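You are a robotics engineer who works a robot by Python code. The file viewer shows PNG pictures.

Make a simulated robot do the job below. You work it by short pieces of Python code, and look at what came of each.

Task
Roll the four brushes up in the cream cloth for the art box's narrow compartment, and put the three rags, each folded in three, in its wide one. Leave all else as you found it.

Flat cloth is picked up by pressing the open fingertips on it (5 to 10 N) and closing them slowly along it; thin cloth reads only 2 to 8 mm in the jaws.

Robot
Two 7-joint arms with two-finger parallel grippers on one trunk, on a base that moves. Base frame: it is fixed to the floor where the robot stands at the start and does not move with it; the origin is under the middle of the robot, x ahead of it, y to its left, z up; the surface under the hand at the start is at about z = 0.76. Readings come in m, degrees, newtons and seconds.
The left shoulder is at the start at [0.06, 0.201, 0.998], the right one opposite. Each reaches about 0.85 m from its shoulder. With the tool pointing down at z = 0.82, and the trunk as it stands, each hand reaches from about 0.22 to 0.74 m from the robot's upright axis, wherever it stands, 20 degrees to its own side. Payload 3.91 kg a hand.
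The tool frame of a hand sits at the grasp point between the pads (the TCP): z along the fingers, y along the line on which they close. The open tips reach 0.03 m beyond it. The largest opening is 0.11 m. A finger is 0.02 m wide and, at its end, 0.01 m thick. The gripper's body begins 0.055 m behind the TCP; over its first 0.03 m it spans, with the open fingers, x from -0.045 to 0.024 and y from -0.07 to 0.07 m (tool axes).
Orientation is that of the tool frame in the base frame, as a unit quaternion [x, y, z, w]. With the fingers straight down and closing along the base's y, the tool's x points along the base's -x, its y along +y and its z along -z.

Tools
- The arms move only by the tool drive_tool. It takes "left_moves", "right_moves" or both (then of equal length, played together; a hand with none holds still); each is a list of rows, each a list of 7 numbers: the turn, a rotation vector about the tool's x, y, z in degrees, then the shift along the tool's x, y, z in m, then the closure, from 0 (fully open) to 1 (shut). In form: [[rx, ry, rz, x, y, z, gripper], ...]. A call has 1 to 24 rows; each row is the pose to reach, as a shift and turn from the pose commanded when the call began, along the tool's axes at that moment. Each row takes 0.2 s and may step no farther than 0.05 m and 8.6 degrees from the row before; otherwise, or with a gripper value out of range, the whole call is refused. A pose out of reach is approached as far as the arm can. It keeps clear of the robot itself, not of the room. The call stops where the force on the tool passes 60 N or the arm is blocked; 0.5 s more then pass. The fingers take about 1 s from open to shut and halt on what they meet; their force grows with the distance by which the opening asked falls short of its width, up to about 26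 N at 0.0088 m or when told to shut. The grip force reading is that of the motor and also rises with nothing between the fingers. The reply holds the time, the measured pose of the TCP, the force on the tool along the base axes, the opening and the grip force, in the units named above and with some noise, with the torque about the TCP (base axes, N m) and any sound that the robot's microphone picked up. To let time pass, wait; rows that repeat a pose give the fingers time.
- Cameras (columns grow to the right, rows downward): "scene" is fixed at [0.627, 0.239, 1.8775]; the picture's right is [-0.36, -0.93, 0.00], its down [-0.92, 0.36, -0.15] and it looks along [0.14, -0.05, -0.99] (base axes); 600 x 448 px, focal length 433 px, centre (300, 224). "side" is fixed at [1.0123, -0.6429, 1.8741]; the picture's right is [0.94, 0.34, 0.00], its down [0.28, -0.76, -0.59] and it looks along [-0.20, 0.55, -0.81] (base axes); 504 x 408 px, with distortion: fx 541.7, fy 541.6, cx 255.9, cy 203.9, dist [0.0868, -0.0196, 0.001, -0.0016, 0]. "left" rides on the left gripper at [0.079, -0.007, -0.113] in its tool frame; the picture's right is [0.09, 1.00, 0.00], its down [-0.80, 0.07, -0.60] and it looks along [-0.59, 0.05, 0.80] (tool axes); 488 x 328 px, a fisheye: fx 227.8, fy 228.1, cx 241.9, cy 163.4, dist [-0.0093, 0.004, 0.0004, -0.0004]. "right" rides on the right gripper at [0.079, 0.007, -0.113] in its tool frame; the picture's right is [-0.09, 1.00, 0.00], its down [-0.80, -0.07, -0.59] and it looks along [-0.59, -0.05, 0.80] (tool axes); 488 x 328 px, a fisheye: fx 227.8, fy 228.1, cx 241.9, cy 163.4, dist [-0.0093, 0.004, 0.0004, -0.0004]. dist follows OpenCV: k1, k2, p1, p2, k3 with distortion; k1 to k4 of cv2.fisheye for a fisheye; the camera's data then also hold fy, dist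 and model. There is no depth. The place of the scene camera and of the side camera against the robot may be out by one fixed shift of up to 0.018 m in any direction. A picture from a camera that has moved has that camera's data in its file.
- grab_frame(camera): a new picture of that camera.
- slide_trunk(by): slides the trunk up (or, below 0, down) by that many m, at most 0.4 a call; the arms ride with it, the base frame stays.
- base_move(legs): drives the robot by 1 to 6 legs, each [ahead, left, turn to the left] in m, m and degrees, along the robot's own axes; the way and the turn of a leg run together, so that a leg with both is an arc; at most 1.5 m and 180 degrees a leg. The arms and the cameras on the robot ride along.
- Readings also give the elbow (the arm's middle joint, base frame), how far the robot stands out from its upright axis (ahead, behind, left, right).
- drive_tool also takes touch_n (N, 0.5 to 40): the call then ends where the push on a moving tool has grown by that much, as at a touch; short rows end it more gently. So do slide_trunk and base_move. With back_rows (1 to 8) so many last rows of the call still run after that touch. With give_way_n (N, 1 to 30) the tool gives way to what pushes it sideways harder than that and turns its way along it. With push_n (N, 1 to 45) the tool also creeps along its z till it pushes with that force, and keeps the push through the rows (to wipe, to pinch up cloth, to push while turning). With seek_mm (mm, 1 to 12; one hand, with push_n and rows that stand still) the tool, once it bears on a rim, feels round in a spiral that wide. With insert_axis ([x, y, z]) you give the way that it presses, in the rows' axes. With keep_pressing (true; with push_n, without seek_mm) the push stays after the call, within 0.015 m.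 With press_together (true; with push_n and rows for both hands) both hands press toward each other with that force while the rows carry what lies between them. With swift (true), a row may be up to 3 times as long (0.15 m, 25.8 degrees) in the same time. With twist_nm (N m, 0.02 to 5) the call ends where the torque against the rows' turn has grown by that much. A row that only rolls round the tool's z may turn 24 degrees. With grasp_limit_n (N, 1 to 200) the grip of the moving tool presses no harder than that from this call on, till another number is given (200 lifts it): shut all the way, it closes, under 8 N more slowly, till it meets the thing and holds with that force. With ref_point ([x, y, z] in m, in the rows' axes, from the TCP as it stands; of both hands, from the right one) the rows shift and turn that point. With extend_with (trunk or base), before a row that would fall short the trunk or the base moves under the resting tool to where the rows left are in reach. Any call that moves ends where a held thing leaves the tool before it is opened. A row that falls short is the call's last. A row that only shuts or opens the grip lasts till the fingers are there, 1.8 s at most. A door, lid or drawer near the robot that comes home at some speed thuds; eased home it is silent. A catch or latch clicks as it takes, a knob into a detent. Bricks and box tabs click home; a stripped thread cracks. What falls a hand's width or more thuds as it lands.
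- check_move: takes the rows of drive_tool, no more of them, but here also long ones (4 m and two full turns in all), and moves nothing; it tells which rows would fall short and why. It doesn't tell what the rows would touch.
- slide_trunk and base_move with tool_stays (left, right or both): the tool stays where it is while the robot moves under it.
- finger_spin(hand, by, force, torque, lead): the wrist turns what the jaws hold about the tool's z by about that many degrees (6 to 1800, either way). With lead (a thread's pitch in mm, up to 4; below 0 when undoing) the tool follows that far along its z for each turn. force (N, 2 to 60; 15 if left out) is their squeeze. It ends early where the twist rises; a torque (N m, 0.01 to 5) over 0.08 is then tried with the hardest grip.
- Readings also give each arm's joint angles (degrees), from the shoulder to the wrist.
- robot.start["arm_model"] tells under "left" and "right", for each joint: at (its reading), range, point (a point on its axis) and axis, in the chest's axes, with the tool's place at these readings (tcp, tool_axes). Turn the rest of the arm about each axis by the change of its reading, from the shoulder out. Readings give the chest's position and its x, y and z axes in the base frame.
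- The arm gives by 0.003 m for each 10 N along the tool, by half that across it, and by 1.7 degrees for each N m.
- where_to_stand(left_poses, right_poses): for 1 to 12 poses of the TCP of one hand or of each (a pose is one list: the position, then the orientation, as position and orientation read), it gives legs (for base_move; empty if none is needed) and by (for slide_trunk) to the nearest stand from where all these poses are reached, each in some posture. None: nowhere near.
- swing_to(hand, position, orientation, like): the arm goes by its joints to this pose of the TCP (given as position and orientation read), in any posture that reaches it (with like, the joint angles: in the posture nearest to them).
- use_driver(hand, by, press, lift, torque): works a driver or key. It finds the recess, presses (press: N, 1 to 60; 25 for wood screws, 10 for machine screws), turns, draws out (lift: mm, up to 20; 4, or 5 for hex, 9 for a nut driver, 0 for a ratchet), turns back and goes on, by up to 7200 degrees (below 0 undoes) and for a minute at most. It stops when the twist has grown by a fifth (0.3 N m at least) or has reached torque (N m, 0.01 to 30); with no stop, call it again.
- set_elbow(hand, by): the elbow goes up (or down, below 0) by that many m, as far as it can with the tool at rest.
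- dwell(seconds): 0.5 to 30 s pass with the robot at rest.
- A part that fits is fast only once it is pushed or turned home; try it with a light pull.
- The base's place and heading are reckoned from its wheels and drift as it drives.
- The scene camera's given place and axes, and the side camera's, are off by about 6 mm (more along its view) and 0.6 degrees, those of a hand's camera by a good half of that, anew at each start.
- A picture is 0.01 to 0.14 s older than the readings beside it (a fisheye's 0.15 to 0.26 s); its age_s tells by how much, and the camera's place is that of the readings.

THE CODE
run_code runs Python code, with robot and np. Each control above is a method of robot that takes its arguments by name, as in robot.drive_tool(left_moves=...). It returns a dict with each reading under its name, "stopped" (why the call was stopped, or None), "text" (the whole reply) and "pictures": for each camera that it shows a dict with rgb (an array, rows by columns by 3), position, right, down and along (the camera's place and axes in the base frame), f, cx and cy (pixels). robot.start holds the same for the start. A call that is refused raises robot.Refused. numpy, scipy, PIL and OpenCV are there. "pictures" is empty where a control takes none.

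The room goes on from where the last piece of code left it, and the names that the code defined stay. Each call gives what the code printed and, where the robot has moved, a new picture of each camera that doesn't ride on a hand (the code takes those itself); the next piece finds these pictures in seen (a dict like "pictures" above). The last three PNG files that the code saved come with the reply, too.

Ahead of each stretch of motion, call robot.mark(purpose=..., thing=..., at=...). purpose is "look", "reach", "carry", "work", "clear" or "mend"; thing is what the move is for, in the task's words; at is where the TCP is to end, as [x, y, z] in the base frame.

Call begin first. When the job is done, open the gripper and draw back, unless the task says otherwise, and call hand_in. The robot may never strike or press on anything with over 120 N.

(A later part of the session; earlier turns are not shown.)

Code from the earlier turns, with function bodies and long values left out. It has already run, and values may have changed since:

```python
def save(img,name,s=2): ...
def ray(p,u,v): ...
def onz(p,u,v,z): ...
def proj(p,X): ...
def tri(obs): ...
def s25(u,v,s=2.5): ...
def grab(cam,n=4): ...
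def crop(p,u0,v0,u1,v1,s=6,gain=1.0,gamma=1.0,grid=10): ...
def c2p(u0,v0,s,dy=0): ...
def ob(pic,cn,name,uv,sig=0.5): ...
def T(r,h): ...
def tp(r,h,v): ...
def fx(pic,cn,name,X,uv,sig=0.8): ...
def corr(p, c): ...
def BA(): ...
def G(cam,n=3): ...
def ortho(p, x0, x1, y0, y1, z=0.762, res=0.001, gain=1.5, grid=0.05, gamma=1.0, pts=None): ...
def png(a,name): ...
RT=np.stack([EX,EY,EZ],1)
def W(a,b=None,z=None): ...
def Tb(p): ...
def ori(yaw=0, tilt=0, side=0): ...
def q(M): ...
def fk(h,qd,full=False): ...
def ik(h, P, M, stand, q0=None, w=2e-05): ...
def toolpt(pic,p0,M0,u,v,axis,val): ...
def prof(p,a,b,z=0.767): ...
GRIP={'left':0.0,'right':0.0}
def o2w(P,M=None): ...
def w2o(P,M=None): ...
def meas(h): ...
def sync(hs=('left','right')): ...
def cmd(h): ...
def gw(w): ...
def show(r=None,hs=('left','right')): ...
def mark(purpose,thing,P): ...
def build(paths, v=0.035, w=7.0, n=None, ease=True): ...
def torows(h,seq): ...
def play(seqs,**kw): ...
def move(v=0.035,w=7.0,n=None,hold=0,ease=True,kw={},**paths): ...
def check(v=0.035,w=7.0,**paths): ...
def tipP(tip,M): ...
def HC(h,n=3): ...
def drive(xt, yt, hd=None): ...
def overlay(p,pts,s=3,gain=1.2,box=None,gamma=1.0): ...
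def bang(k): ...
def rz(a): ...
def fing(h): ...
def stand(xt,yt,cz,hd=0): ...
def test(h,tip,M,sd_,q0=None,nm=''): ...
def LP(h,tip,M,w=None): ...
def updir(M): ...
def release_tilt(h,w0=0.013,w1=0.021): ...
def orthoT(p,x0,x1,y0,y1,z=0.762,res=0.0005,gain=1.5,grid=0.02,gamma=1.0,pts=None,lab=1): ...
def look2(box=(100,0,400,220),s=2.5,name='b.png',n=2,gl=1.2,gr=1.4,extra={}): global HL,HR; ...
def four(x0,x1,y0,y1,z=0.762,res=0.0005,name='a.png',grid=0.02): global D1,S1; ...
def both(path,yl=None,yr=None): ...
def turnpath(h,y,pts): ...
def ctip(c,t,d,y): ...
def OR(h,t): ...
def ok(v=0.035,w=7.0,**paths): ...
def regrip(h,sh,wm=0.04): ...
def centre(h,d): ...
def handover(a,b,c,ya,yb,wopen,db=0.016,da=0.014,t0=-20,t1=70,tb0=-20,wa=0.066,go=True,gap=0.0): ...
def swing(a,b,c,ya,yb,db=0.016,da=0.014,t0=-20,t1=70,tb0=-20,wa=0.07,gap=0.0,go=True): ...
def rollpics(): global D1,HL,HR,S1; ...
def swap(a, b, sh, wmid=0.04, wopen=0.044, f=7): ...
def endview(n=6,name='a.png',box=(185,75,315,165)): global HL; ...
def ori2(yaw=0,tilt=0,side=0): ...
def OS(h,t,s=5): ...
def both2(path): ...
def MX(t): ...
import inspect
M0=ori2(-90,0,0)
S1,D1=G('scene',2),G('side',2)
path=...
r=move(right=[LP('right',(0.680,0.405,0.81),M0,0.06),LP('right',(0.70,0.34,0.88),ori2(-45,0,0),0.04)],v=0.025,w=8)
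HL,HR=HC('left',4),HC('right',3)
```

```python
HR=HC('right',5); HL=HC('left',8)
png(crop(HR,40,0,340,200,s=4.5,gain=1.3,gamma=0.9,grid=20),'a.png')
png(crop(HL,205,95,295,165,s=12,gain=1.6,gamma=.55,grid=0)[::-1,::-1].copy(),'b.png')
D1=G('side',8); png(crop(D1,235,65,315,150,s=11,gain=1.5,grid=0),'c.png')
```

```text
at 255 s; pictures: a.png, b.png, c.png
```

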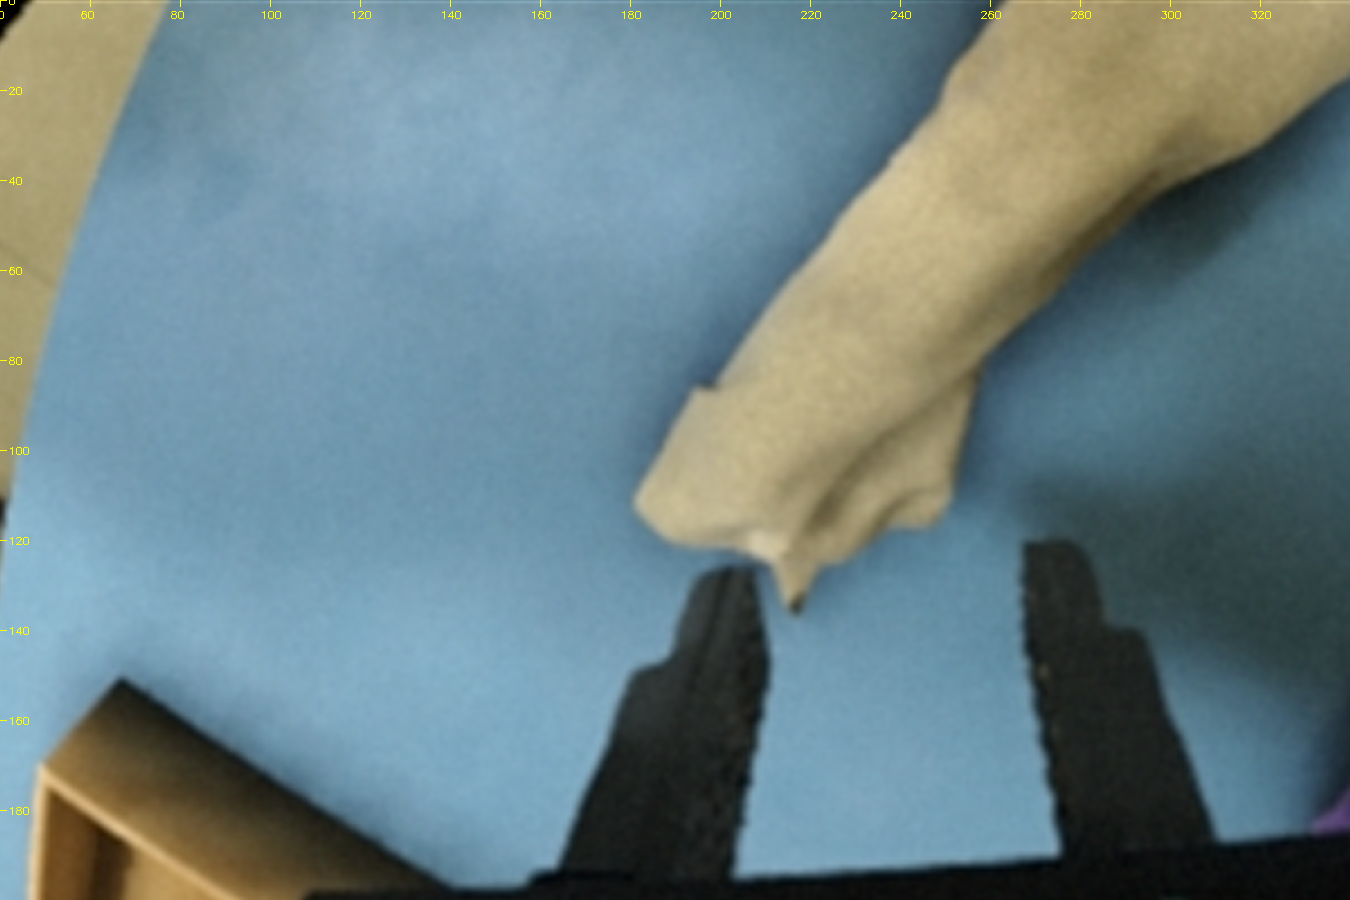

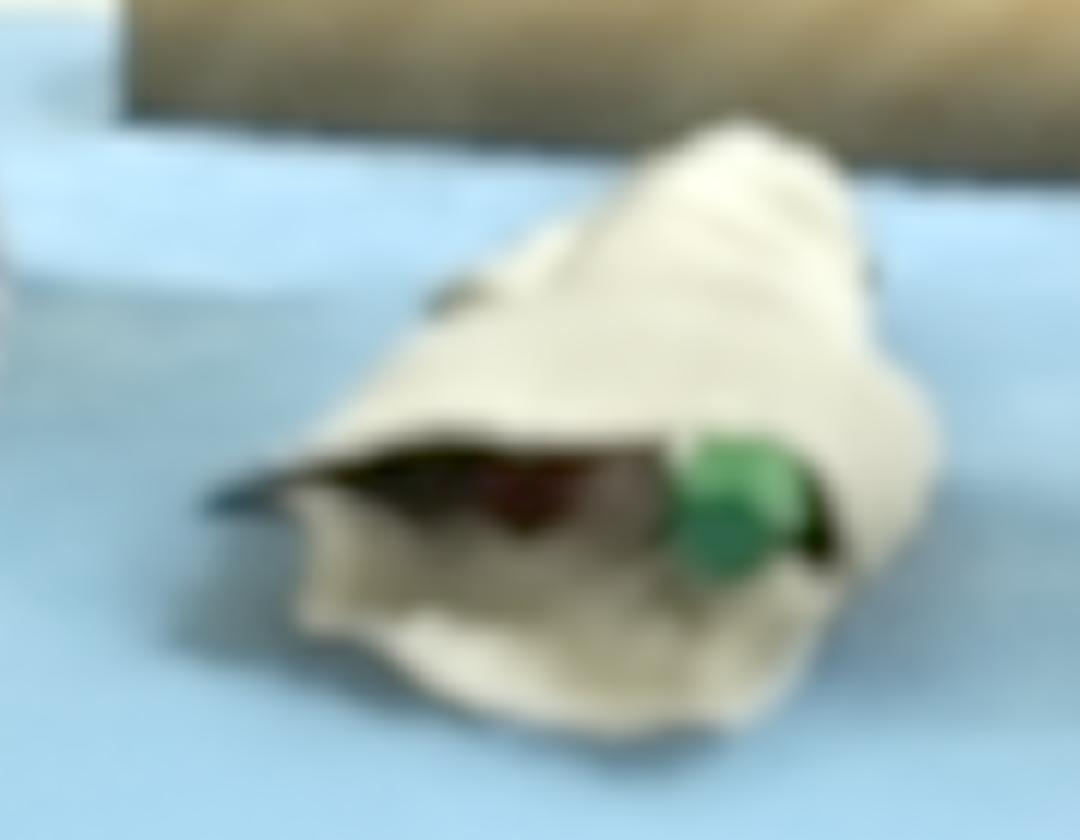

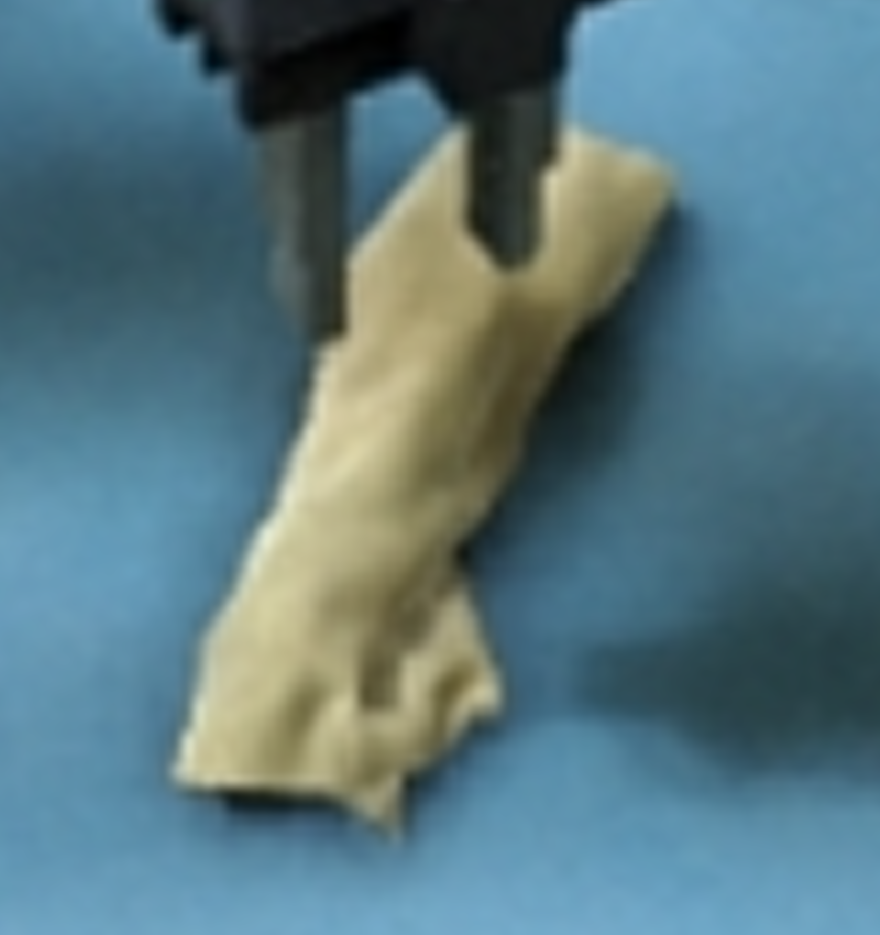

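```python
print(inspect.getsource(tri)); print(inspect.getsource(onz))
S1=G('scene',6)
def uvT(p,x,y,z): return proj(p,W(x,y,z))
for nm,(u,v),sc in [('spike',(216.7,135.5),(0.719,0.266)),('tri',(250,116),(0.730,0.316))]:
    us=np.ravel(uvT(S1,*sc,0.768))[:2]
    t=tri([(HR,u,v),(S1,*us)]); print(nm,t)
    for z in(0.762,0.768,0.775): print('  ',z,Tb(onz(HR,u,v,z)).round(4))
us=np.ravel(uvT(S1,0.729,0.511,0.768))[:2]
t=tri([(HL,295-205/12,165-508/12),(S1,*us)]); print('pleat',t)
png(np.hstack([orthoT(S1,0.64,0.76,0.24,0.56,z=0.765,res=0.00025,gain=1.7,grid=0.01)]),'a.png')
png(np.hstack([orthoT(HR,0.64,0.76,0.24,0.56,z=0.765,res=0.00025,gain=1.3,grid=0.01)]),'b.png')
```

```text
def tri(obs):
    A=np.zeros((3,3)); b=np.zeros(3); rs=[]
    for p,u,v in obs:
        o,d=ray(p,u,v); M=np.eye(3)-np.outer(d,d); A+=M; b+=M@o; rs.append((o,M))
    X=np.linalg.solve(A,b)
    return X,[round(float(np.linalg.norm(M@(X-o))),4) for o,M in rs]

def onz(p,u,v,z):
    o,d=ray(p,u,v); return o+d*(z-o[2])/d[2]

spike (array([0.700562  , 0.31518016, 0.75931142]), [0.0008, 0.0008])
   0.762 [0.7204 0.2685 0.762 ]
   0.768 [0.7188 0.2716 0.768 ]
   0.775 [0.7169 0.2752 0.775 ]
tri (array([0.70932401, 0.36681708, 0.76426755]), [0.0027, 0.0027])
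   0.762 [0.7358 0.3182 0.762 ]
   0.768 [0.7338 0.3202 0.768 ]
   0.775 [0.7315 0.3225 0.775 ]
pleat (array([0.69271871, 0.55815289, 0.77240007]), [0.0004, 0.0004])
at 255 s; pictures: a.png, b.png
```

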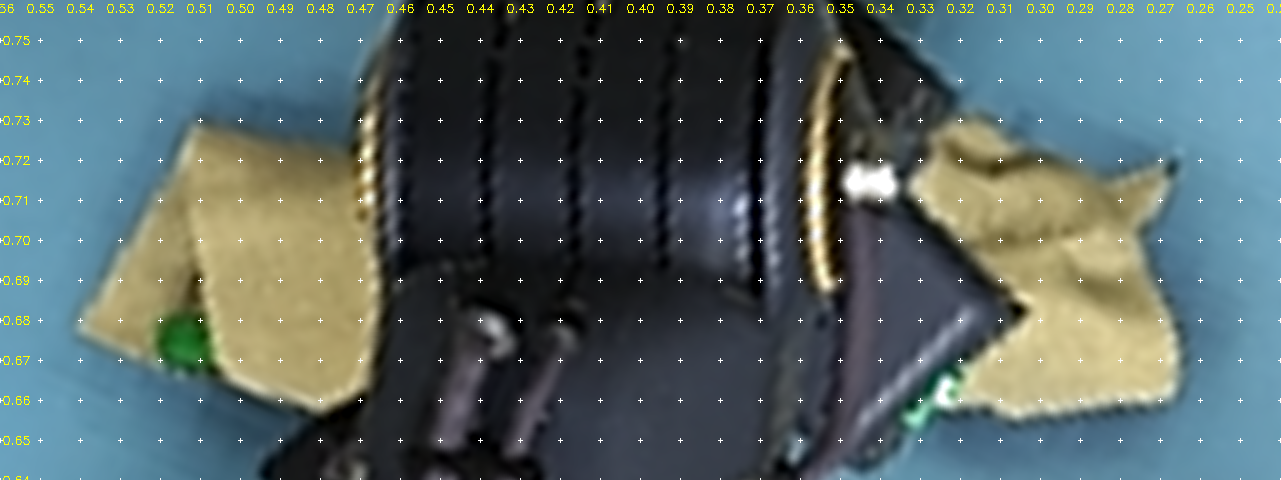

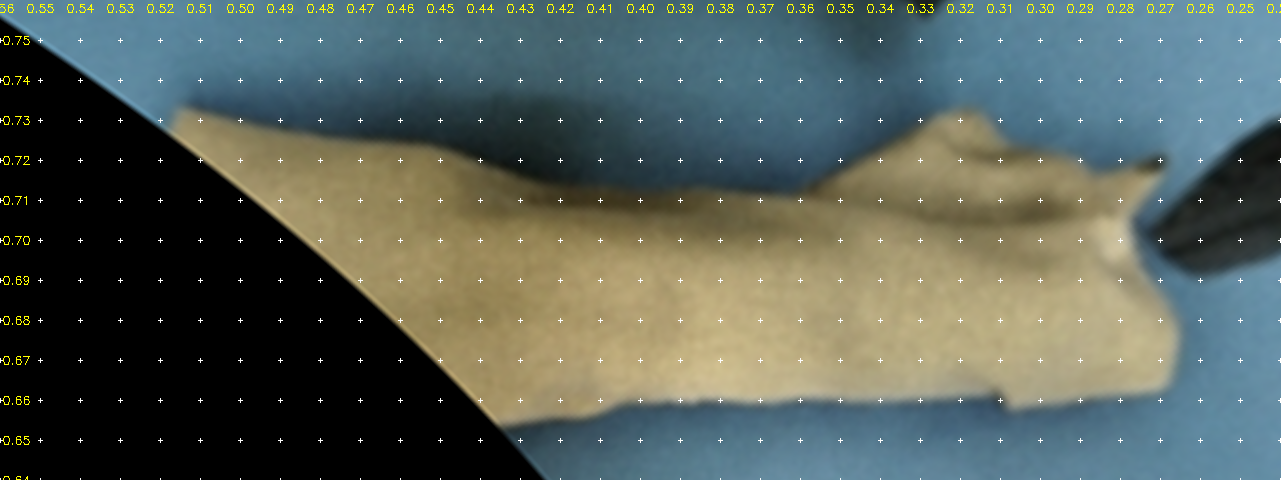

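```python
sync()
ML=ori2(-90,0,0); MR=ori2(0,0,0)
pl=[LP('left',(0.715,0.56,0.835),ori2(-90,0,-22),0.05),LP('left',(0.731,0.502,0.80),ML,0.030),LP('left',(0.731,0.502,0.785),ML,0.030)]
pr=[LP('right',(0.715,0.305,0.835),ori2(-15,0,0),0.044),LP('right',(0.721,0.290,0.795),MR,0.044),LP('right',(0.721,0.290,0.780),MR,0.044)]
mark('mend','cream cloth',pl[-1][0])
if ok(left=pl,right=pr):
    r=move(left=pl,right=pr,v=[0.03,0.025,0.012]); show(r)
    look2(box=(130,30,360,200),s=3.2)
```

```text
9 rows: every row is in reach
t 257.9 stopped: None | base [0.0962, 0.4074, 4.3] chest z 1.0181
  left tip(T) [0.731  0.5013 0.7852] z [-0.    0.01 -1.  ] F [0.1, 0.2, 0.4] w 0.0302 g 0.0 q [-34, 75, -55, 62, -143, -63, 82]
  right tip(T) [0.7207 0.2897 0.7804] z [-0.   -0.01 -1.  ] F [-0.1, 0.0, 0.4] w 0.0443 g 0.0 q [-31, 70, -45, 67, 25, 57, -4]
  > left joints allow a turn about the tool's z of: [260.0, -100.0]
  > right joints allow a turn about the tool's z of: [30.0, -200.0]
at 258 s; pictures: scene, side, b.png
```

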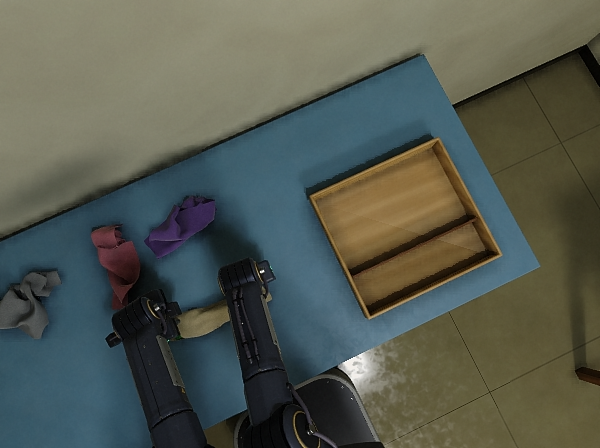

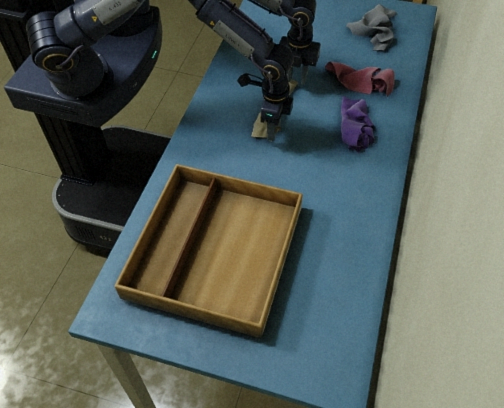

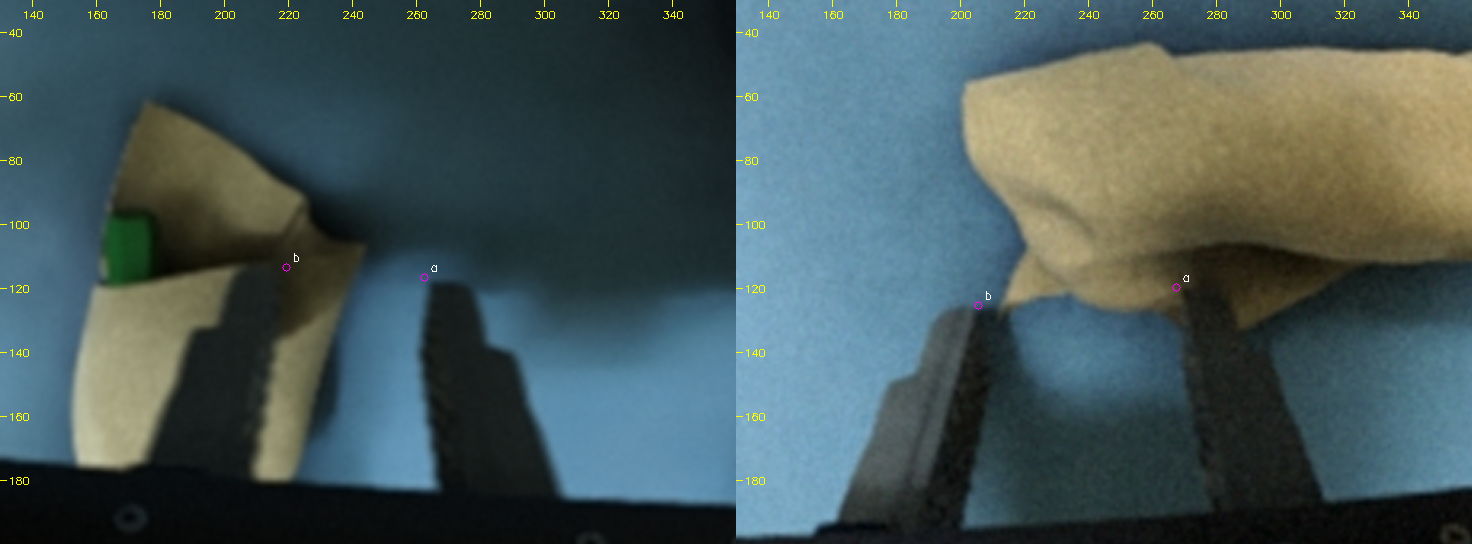

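```python
def pinch(sh=None,push=5,rows=8,hold=4,**hs):
    # hs: hand=(x,y,z) tip target ; sh: {hand:(dx,dy)} TCP shift during closing
    sh=sh or {}
    sync()
    p={h:[LP(h,t,cmd(h)[1],None)] for h,t in hs.items()}
    r=move(**p,v=0.007,kw=dict(touch_n=7)); 
    print('down',{h:(Tb(meas(h)[0]+0.03*meas(h)[1][:,2]).round(4).tolist(),r[h+'_ft_force']) for h in hs},r['stopped'])
    s={}
    for h in hs:
        P,M=cmd(h); d=RT@np.r_[sh.get(h,(0,0)),0]; g0=GRIP[h]
        s[h]=[(P+d*u,M,g0+(1-g0)*u) for u in np.arange(1,rows+1)/rows]+[(P+d,M,1.0)]*hold
    r=play(s,push_n=push,grasp_limit_n=200); show(r,tuple(hs)); return r
r=pinch(left=(0.731,0.502,0.7615),sh={'left':(0.004,0)})
sync()
r=move(left=[LP('left',(0.742,0.504,0.80),ML,None)],v=0.01); show(r,('left',))
look2(box=(110,10,380,200),s=2.8)
```

```text
down {'left': ([0.7311, 0.5017, 0.7617], [-0.7, 0.4, 2.6])} None
t 267.4 stopped: None | base [0.0962, 0.4074, 4.3] chest z 1.0182
  left tip(T) [0.735  0.5013 0.7616] z [-0.  0. -1.] F [-0.9, -0.5, 4.8] w 0.0022 g 10.0 q [-33, 78, -54, 61, -142, -62, 82]
  > left joints allow a turn about the tool's z of: [260.0, -100.0]
t 268.7 stopped: None | base [0.0962, 0.4074, 4.3] chest z 1.0181
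  left tip(T) [0.7414 0.5039 0.7979] z [-0.  0. -1.] F [-0.4, -0.2, 0.3] w 0.0019 g 9.3 q [-33, 75, -56, 59, -143, -66, 82]
  > left joints allow a turn about the tool's z of: [260.0, -100.0]
at 269 s; pictures: scene, side, b.png
```

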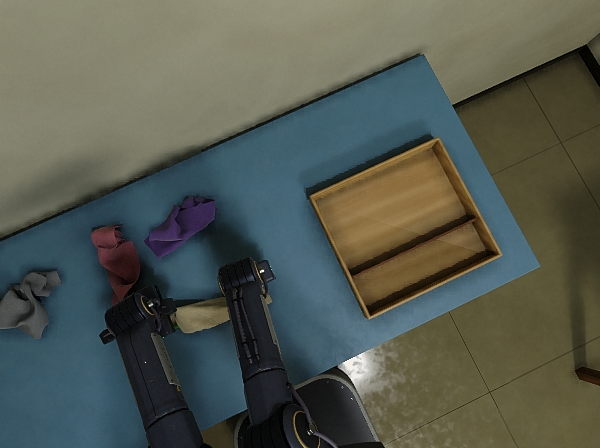

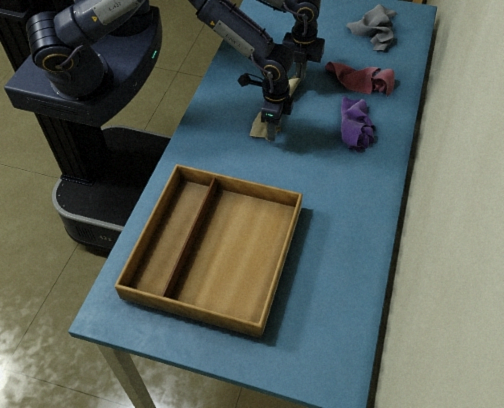

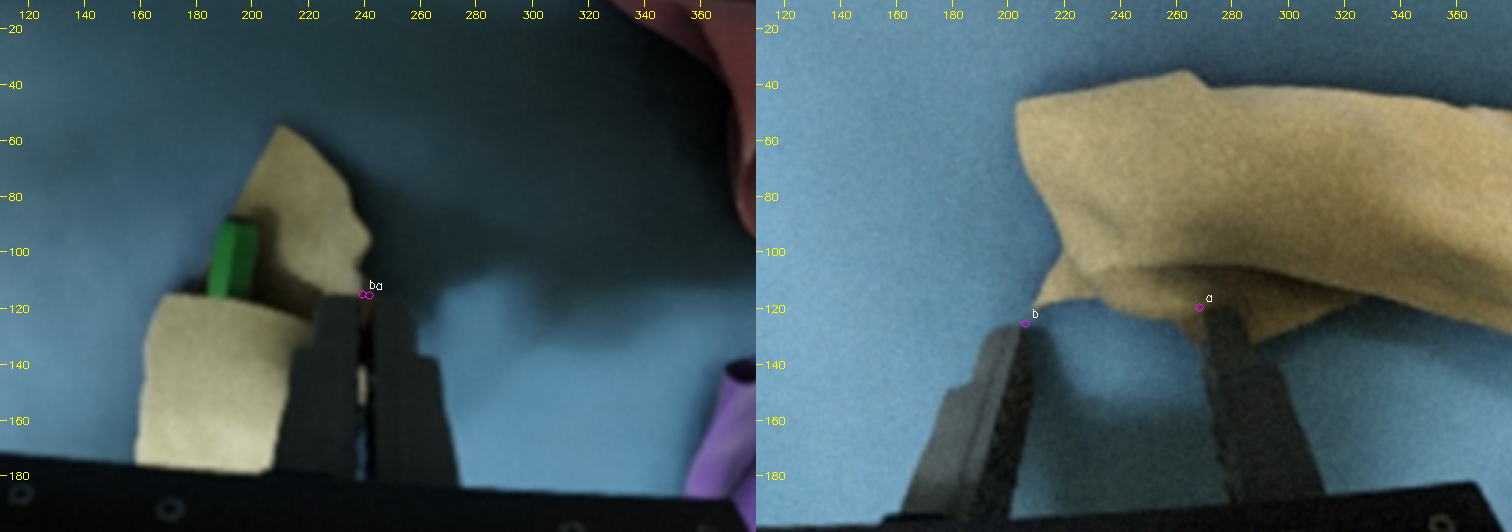

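```python
D1=G('side',8); S1=G('scene',6); HR=HC('right',6)
png(np.hstack([crop(D1,240,60,320,150,s=9,gain=1.7,grid=0),crop(S1,160,270,250,360,s=9,gain=2.0,grid=0)]),'a.png')
png(crop(HR,180,10,488,200,s=4.5,gain=1.6,gamma=0.8,grid=0),'b.png')
```

```text
at 269 s; pictures: a.png, b.png
```

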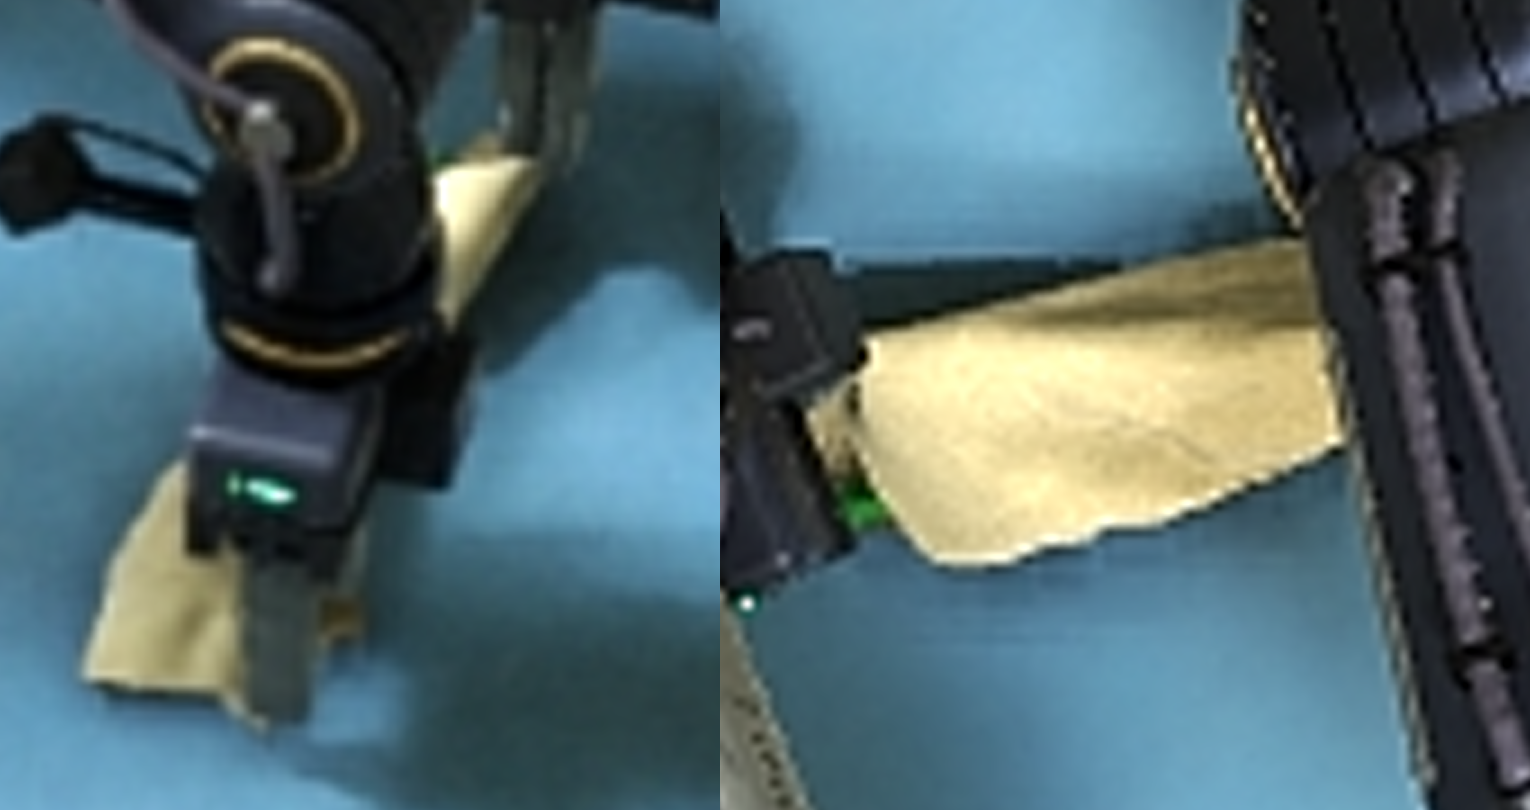

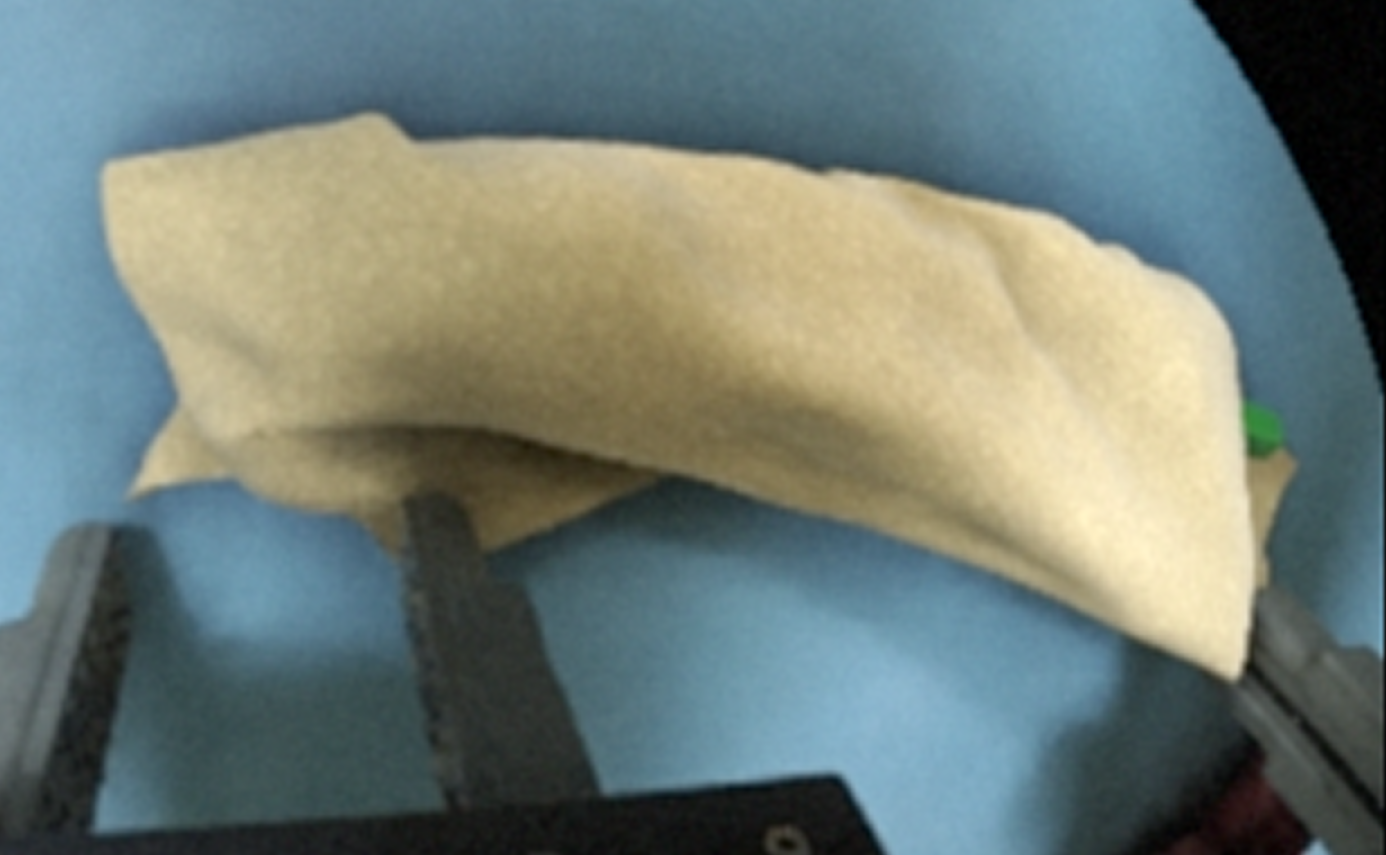

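```python
sync()
wp=LP('right',(0.722,0.312,0.772),MR,0.036)
mark('mend','cream cloth',wp[0])
r=move(right=[wp],v=0.012,hold=1,kw=dict(grasp_limit_n=200))
r=pinch(right=(0.722,0.312,0.7615))
sync()
pl=[LP('left',(0.755,0.512,0.815),ML,None)]; pr=[LP('right',(0.745,0.306,0.805),MR,None)]
r=move(left=pl,right=pr,v=0.01,kw=dict(grasp_limit_n=200)); show(r)
look2(box=(90,0,420,200),s=2.4)
D1=G('side',6); S1=G('scene',4)
png(np.hstack([crop(D1,240,60,320,150,s=9,gain=1.7,grid=0),crop(S1,160,270,280,360,s=9,gain=2.0,grid=0)]),'a.png')
```

```text
down {'right': ([0.7227, 0.3117, 0.7622], [-0.6, 0.4, 1.9])} None
t 274.4 stopped: None | base [0.0962, 0.4074, 4.3] chest z 1.0182
  right tip(T) [0.723  0.3114 0.762 ] z [-0.01  0.01 -1.  ] F [-0.7, -0.1, 4.9] w 0.0016 g 26.1 q [-30, 72, -43, 65, 26, 57, -2]
  > right joints allow a turn about the tool's z of: [30.0, -210.0]
t 276.0 stopped: None | base [0.0962, 0.4074, 4.3] chest z 1.0186
  left tip(T) [0.7556 0.5125 0.8149] z [-0.  0. -1.] F [-0.2, -0.1, 0.0] w 0.0019 g 9.8 q [-32, 76, -59, 54, -141, -71, 82]
  right tip(T) [0.7445 0.306  0.8033] z [ 0.  0. -1.] F [-0.2, 0.7, -0.1] w 0.0016 g 26.2 q [-30, 71, -44, 59, 24, 64, -1]
  > left joints allow a turn about the tool's z of: [260.0, -100.0]
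  > right joints allow a turn about the tool's z of: [60.0, -200.0]
at 276 s; pictures: scene, side, b.png, a.png
```

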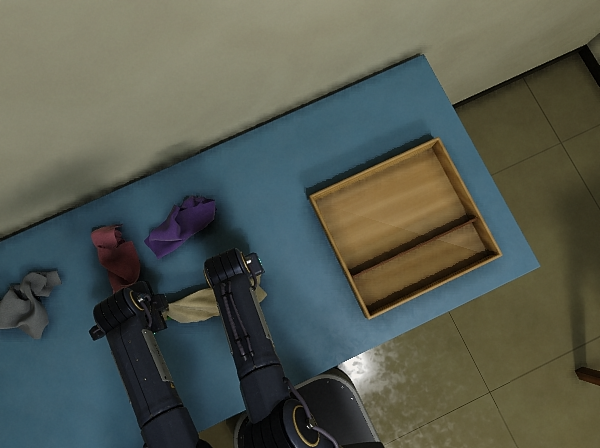

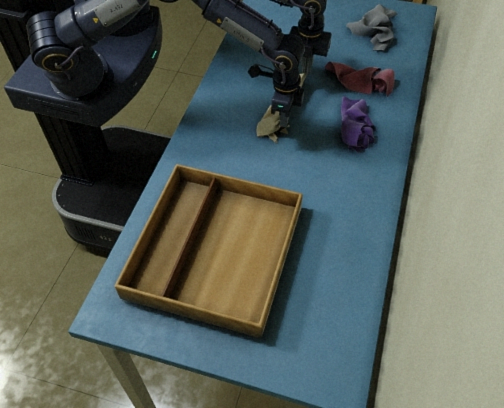

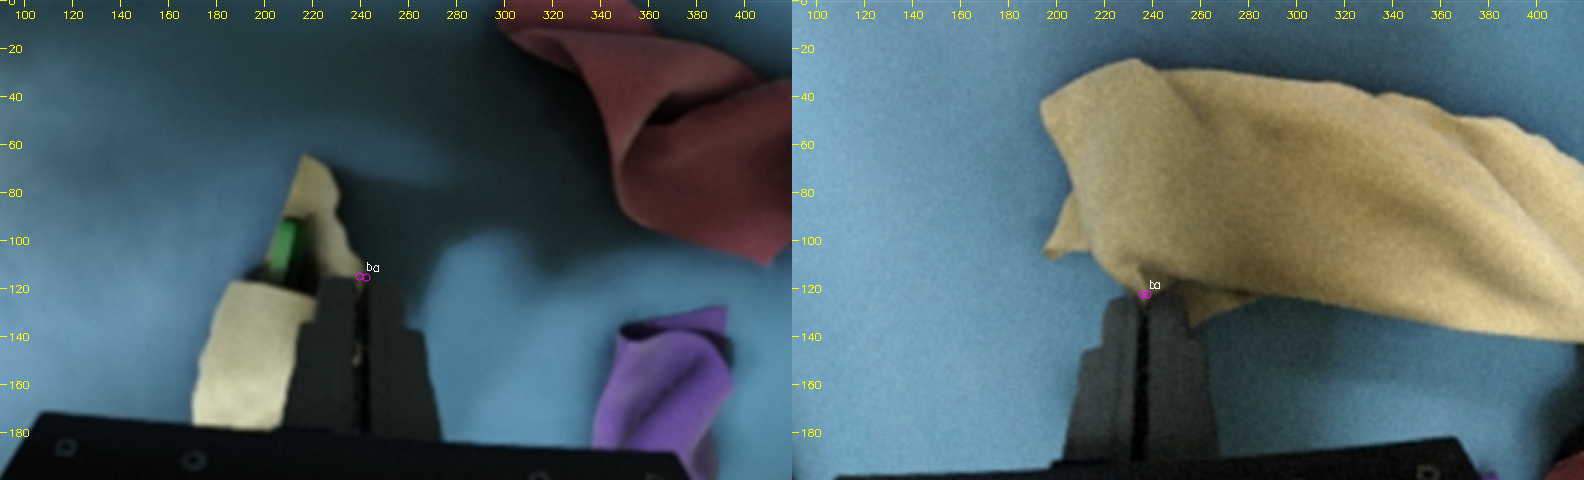

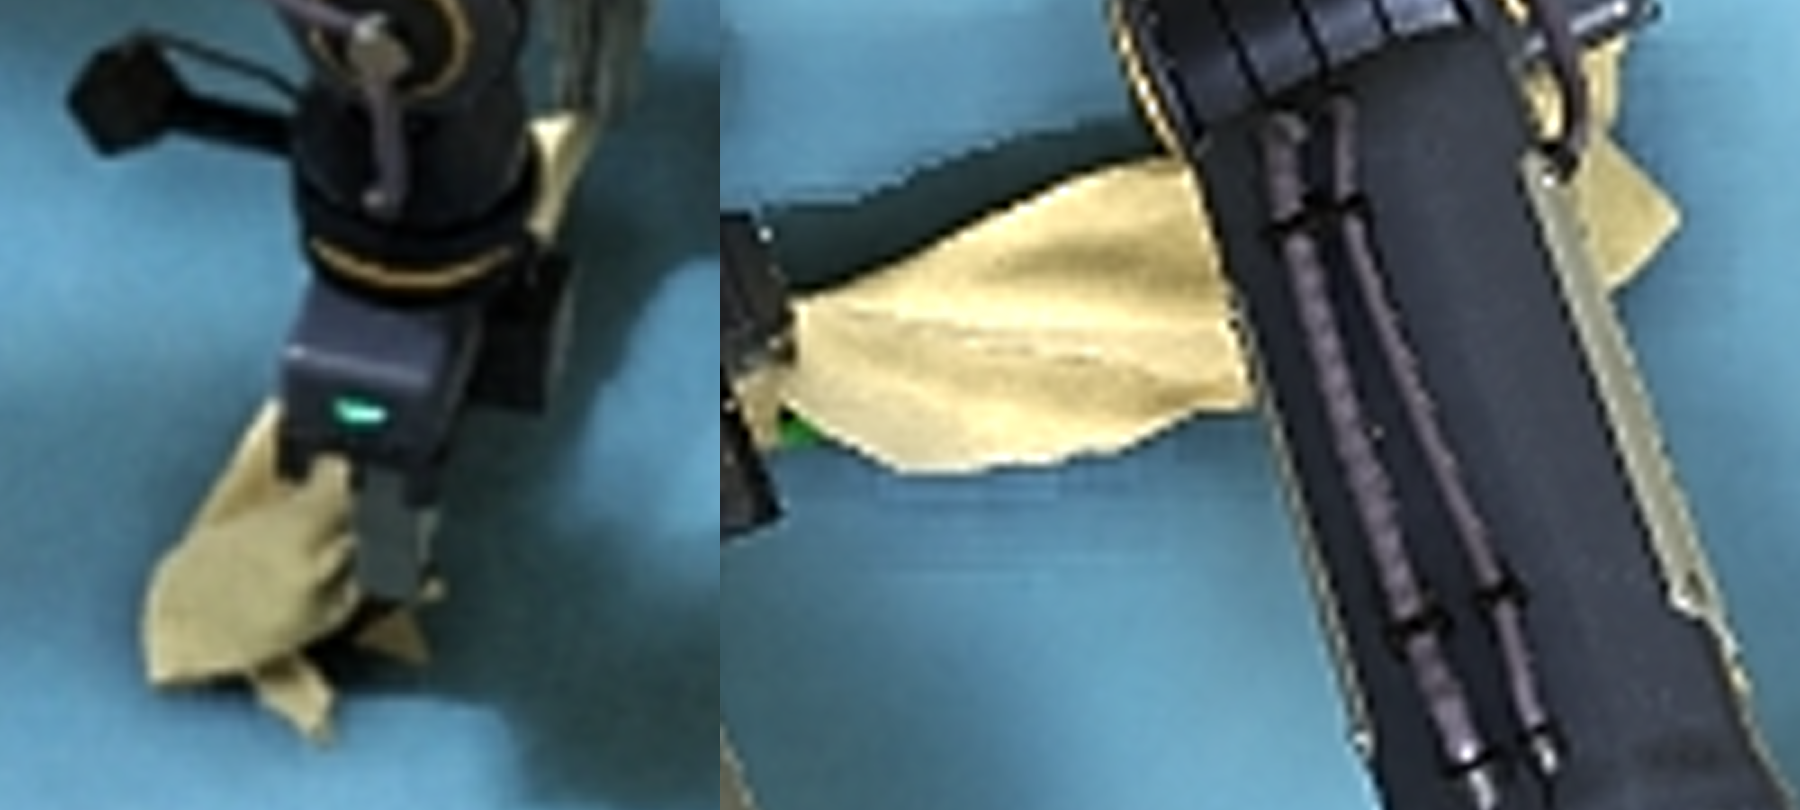

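```python
sync()
pl=[LP('left',(0.745,0.513,0.850),ML,None),LP('left',(0.70,0.514,0.872),ML,None),LP('left',(0.65,0.514,0.868),ML,None)]
pr=[LP('right',(0.735,0.304,0.842),MR,None),LP('right',(0.69,0.302,0.866),MR,None),LP('right',(0.64,0.302,0.862),MR,None)]
mark('mend','cream cloth',pl[-1][0])
if ok(left=pl,right=pr):
    r=move(left=pl,right=pr,v=0.014); show(r)
look2(box=(90,0,420,200),s=2.4)
D1=G('side',6); S1=G('scene',4)
png(np.hstack([crop(D1,225,50,320,150,s=8,gain=1.7,grid=0),crop(S1,160,260,280,360,s=8,gain=2.0,grid=0)]),'a.png')
```

```text
6 rows: every row is in reach
t 278.9 stopped: None | base [0.0962, 0.4074, 4.3] chest z 1.0182
  left tip(T) [0.6494 0.5137 0.8678] z [ 0. -0. -1.] F [0.1, 0.1, -0.1] w 0.0019 g 10.0 q [-50, 62, -64, 85, -142, -63, 75]
  right tip(T) [0.6401 0.3017 0.8613] z [-0.   -0.01 -1.  ] F [0.1, 0.3, 0.3] w 0.0016 g 25.9 q [-45, 54, -48, 87, 21, 56, -2]
  > left joints allow a turn about the tool's z of: [260.0, -20.0]
  > right joints allow a turn about the tool's z of: [10.0, -220.0]
at 279 s; pictures: scene, side, b.png, a.png
```

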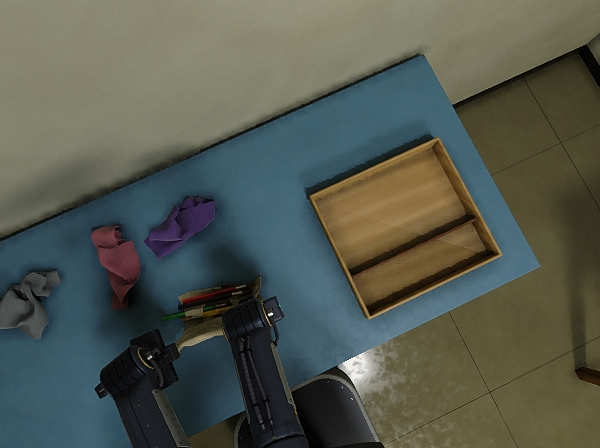

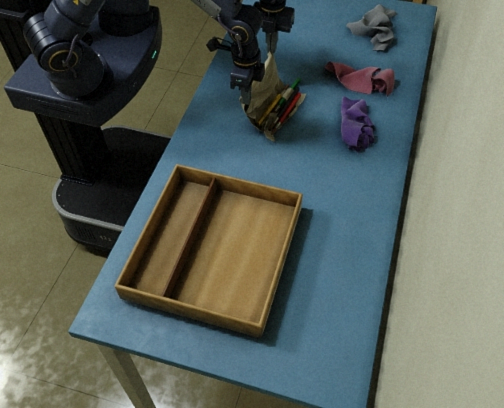

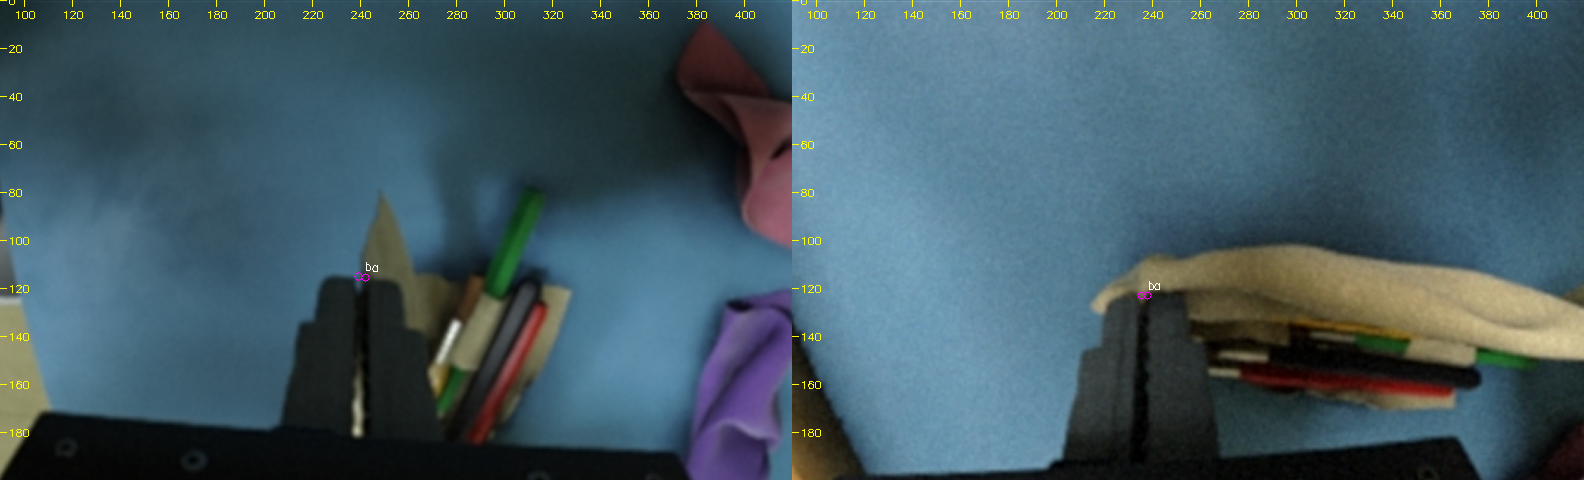

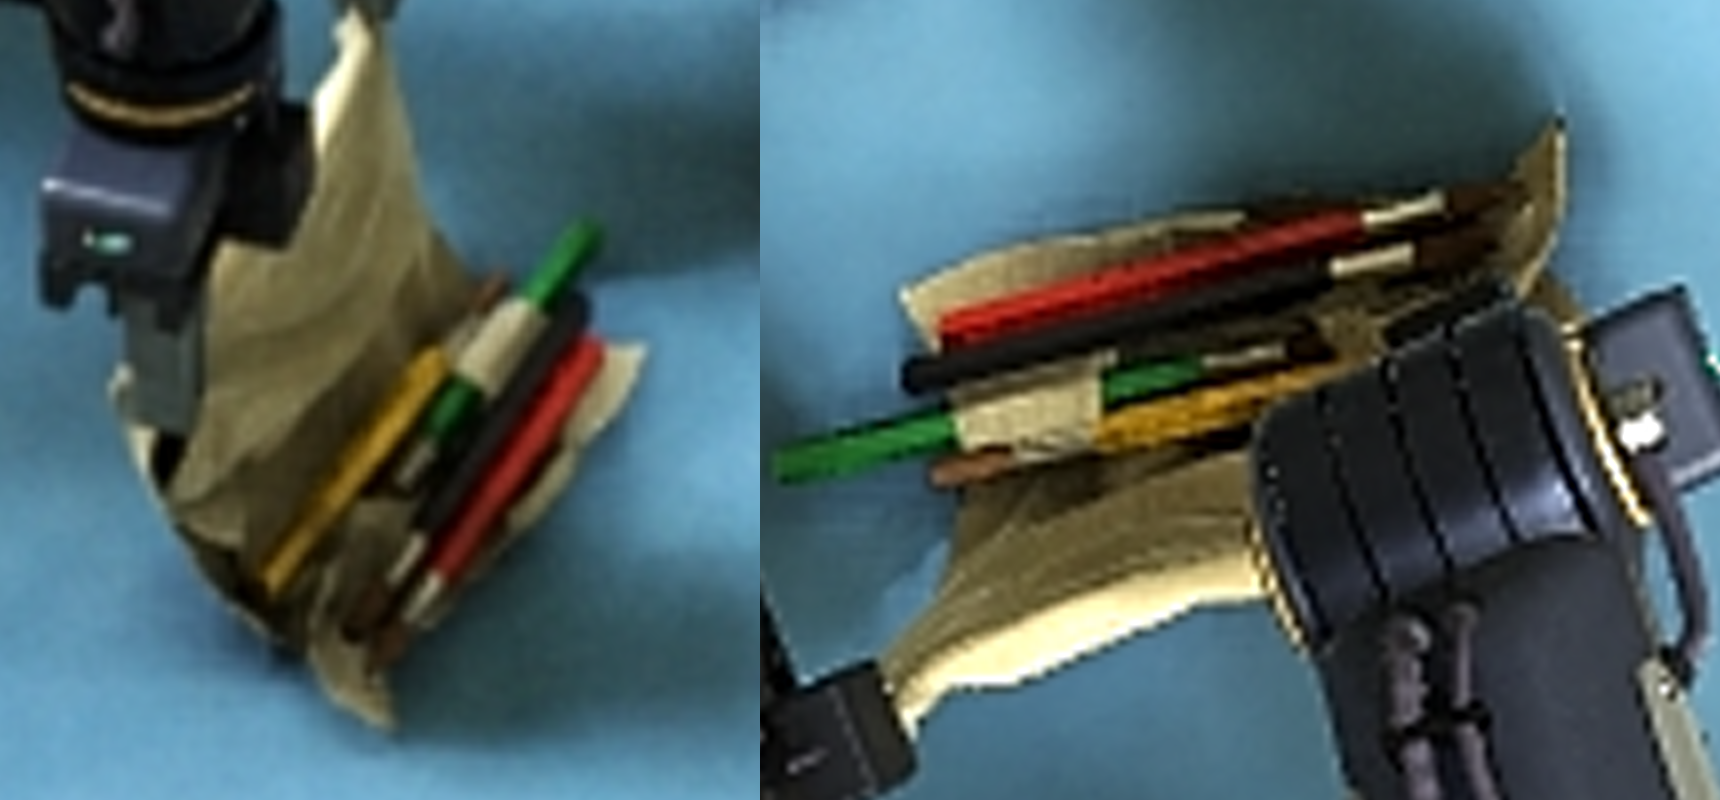

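```python
sync()
pl=[LP('left',(0.59,0.514,0.84),ML,None),LP('left',(0.545,0.514,0.795),ML,None),LP('left',(0.52,0.514,0.78),ML,None)]
pr=[LP('right',(0.575,0.300,0.836),MR,None),LP('right',(0.525,0.298,0.793),MR,None),LP('right',(0.495,0.296,0.78),MR,None)]
mark('mend','cream cloth',pl[-1][0])
if ok(left=pl,right=pr):
    r=move(left=pl,right=pr,v=0.016); show(r)
look2(box=(90,0,420,200),s=2.4)
S1,D1=G('scene',5),G('side',5)
png(np.hstack([orthoT(S1,0.46,0.80,0.22,0.58,z=0.766,res=0.00045,gain=1.8),orthoT(D1,0.46,0.80,0.22,0.58,z=0.766,res=0.00045,gain=1.6)]),'a.png')
```

```text
6 rows: every row is in reach
t 282.0 stopped: None | base [0.0962, 0.4074, 4.3] chest z 1.0184
  left tip(T) [0.5199 0.5137 0.7801] z [-0.  0. -1.] F [0.3, -0.4, 0.1] w 0.0019 g 9.2 q [-57, 60, -56, 115, -133, -38, 65]
  right tip(T) [0.4946 0.2961 0.7793] z [ 0. -0. -1.] F [0.0, 0.7, 0.4] w 0.0016 g 25.9 q [-50, 50, -42, 121, 27, 27, -7]
  > left joints allow a turn about the tool's z of: [260.0, 0.0]
  > right joints allow a turn about the tool's z of: [0.0, -240.0]
at 283 s; pictures: scene, side, b.png, a.png
```

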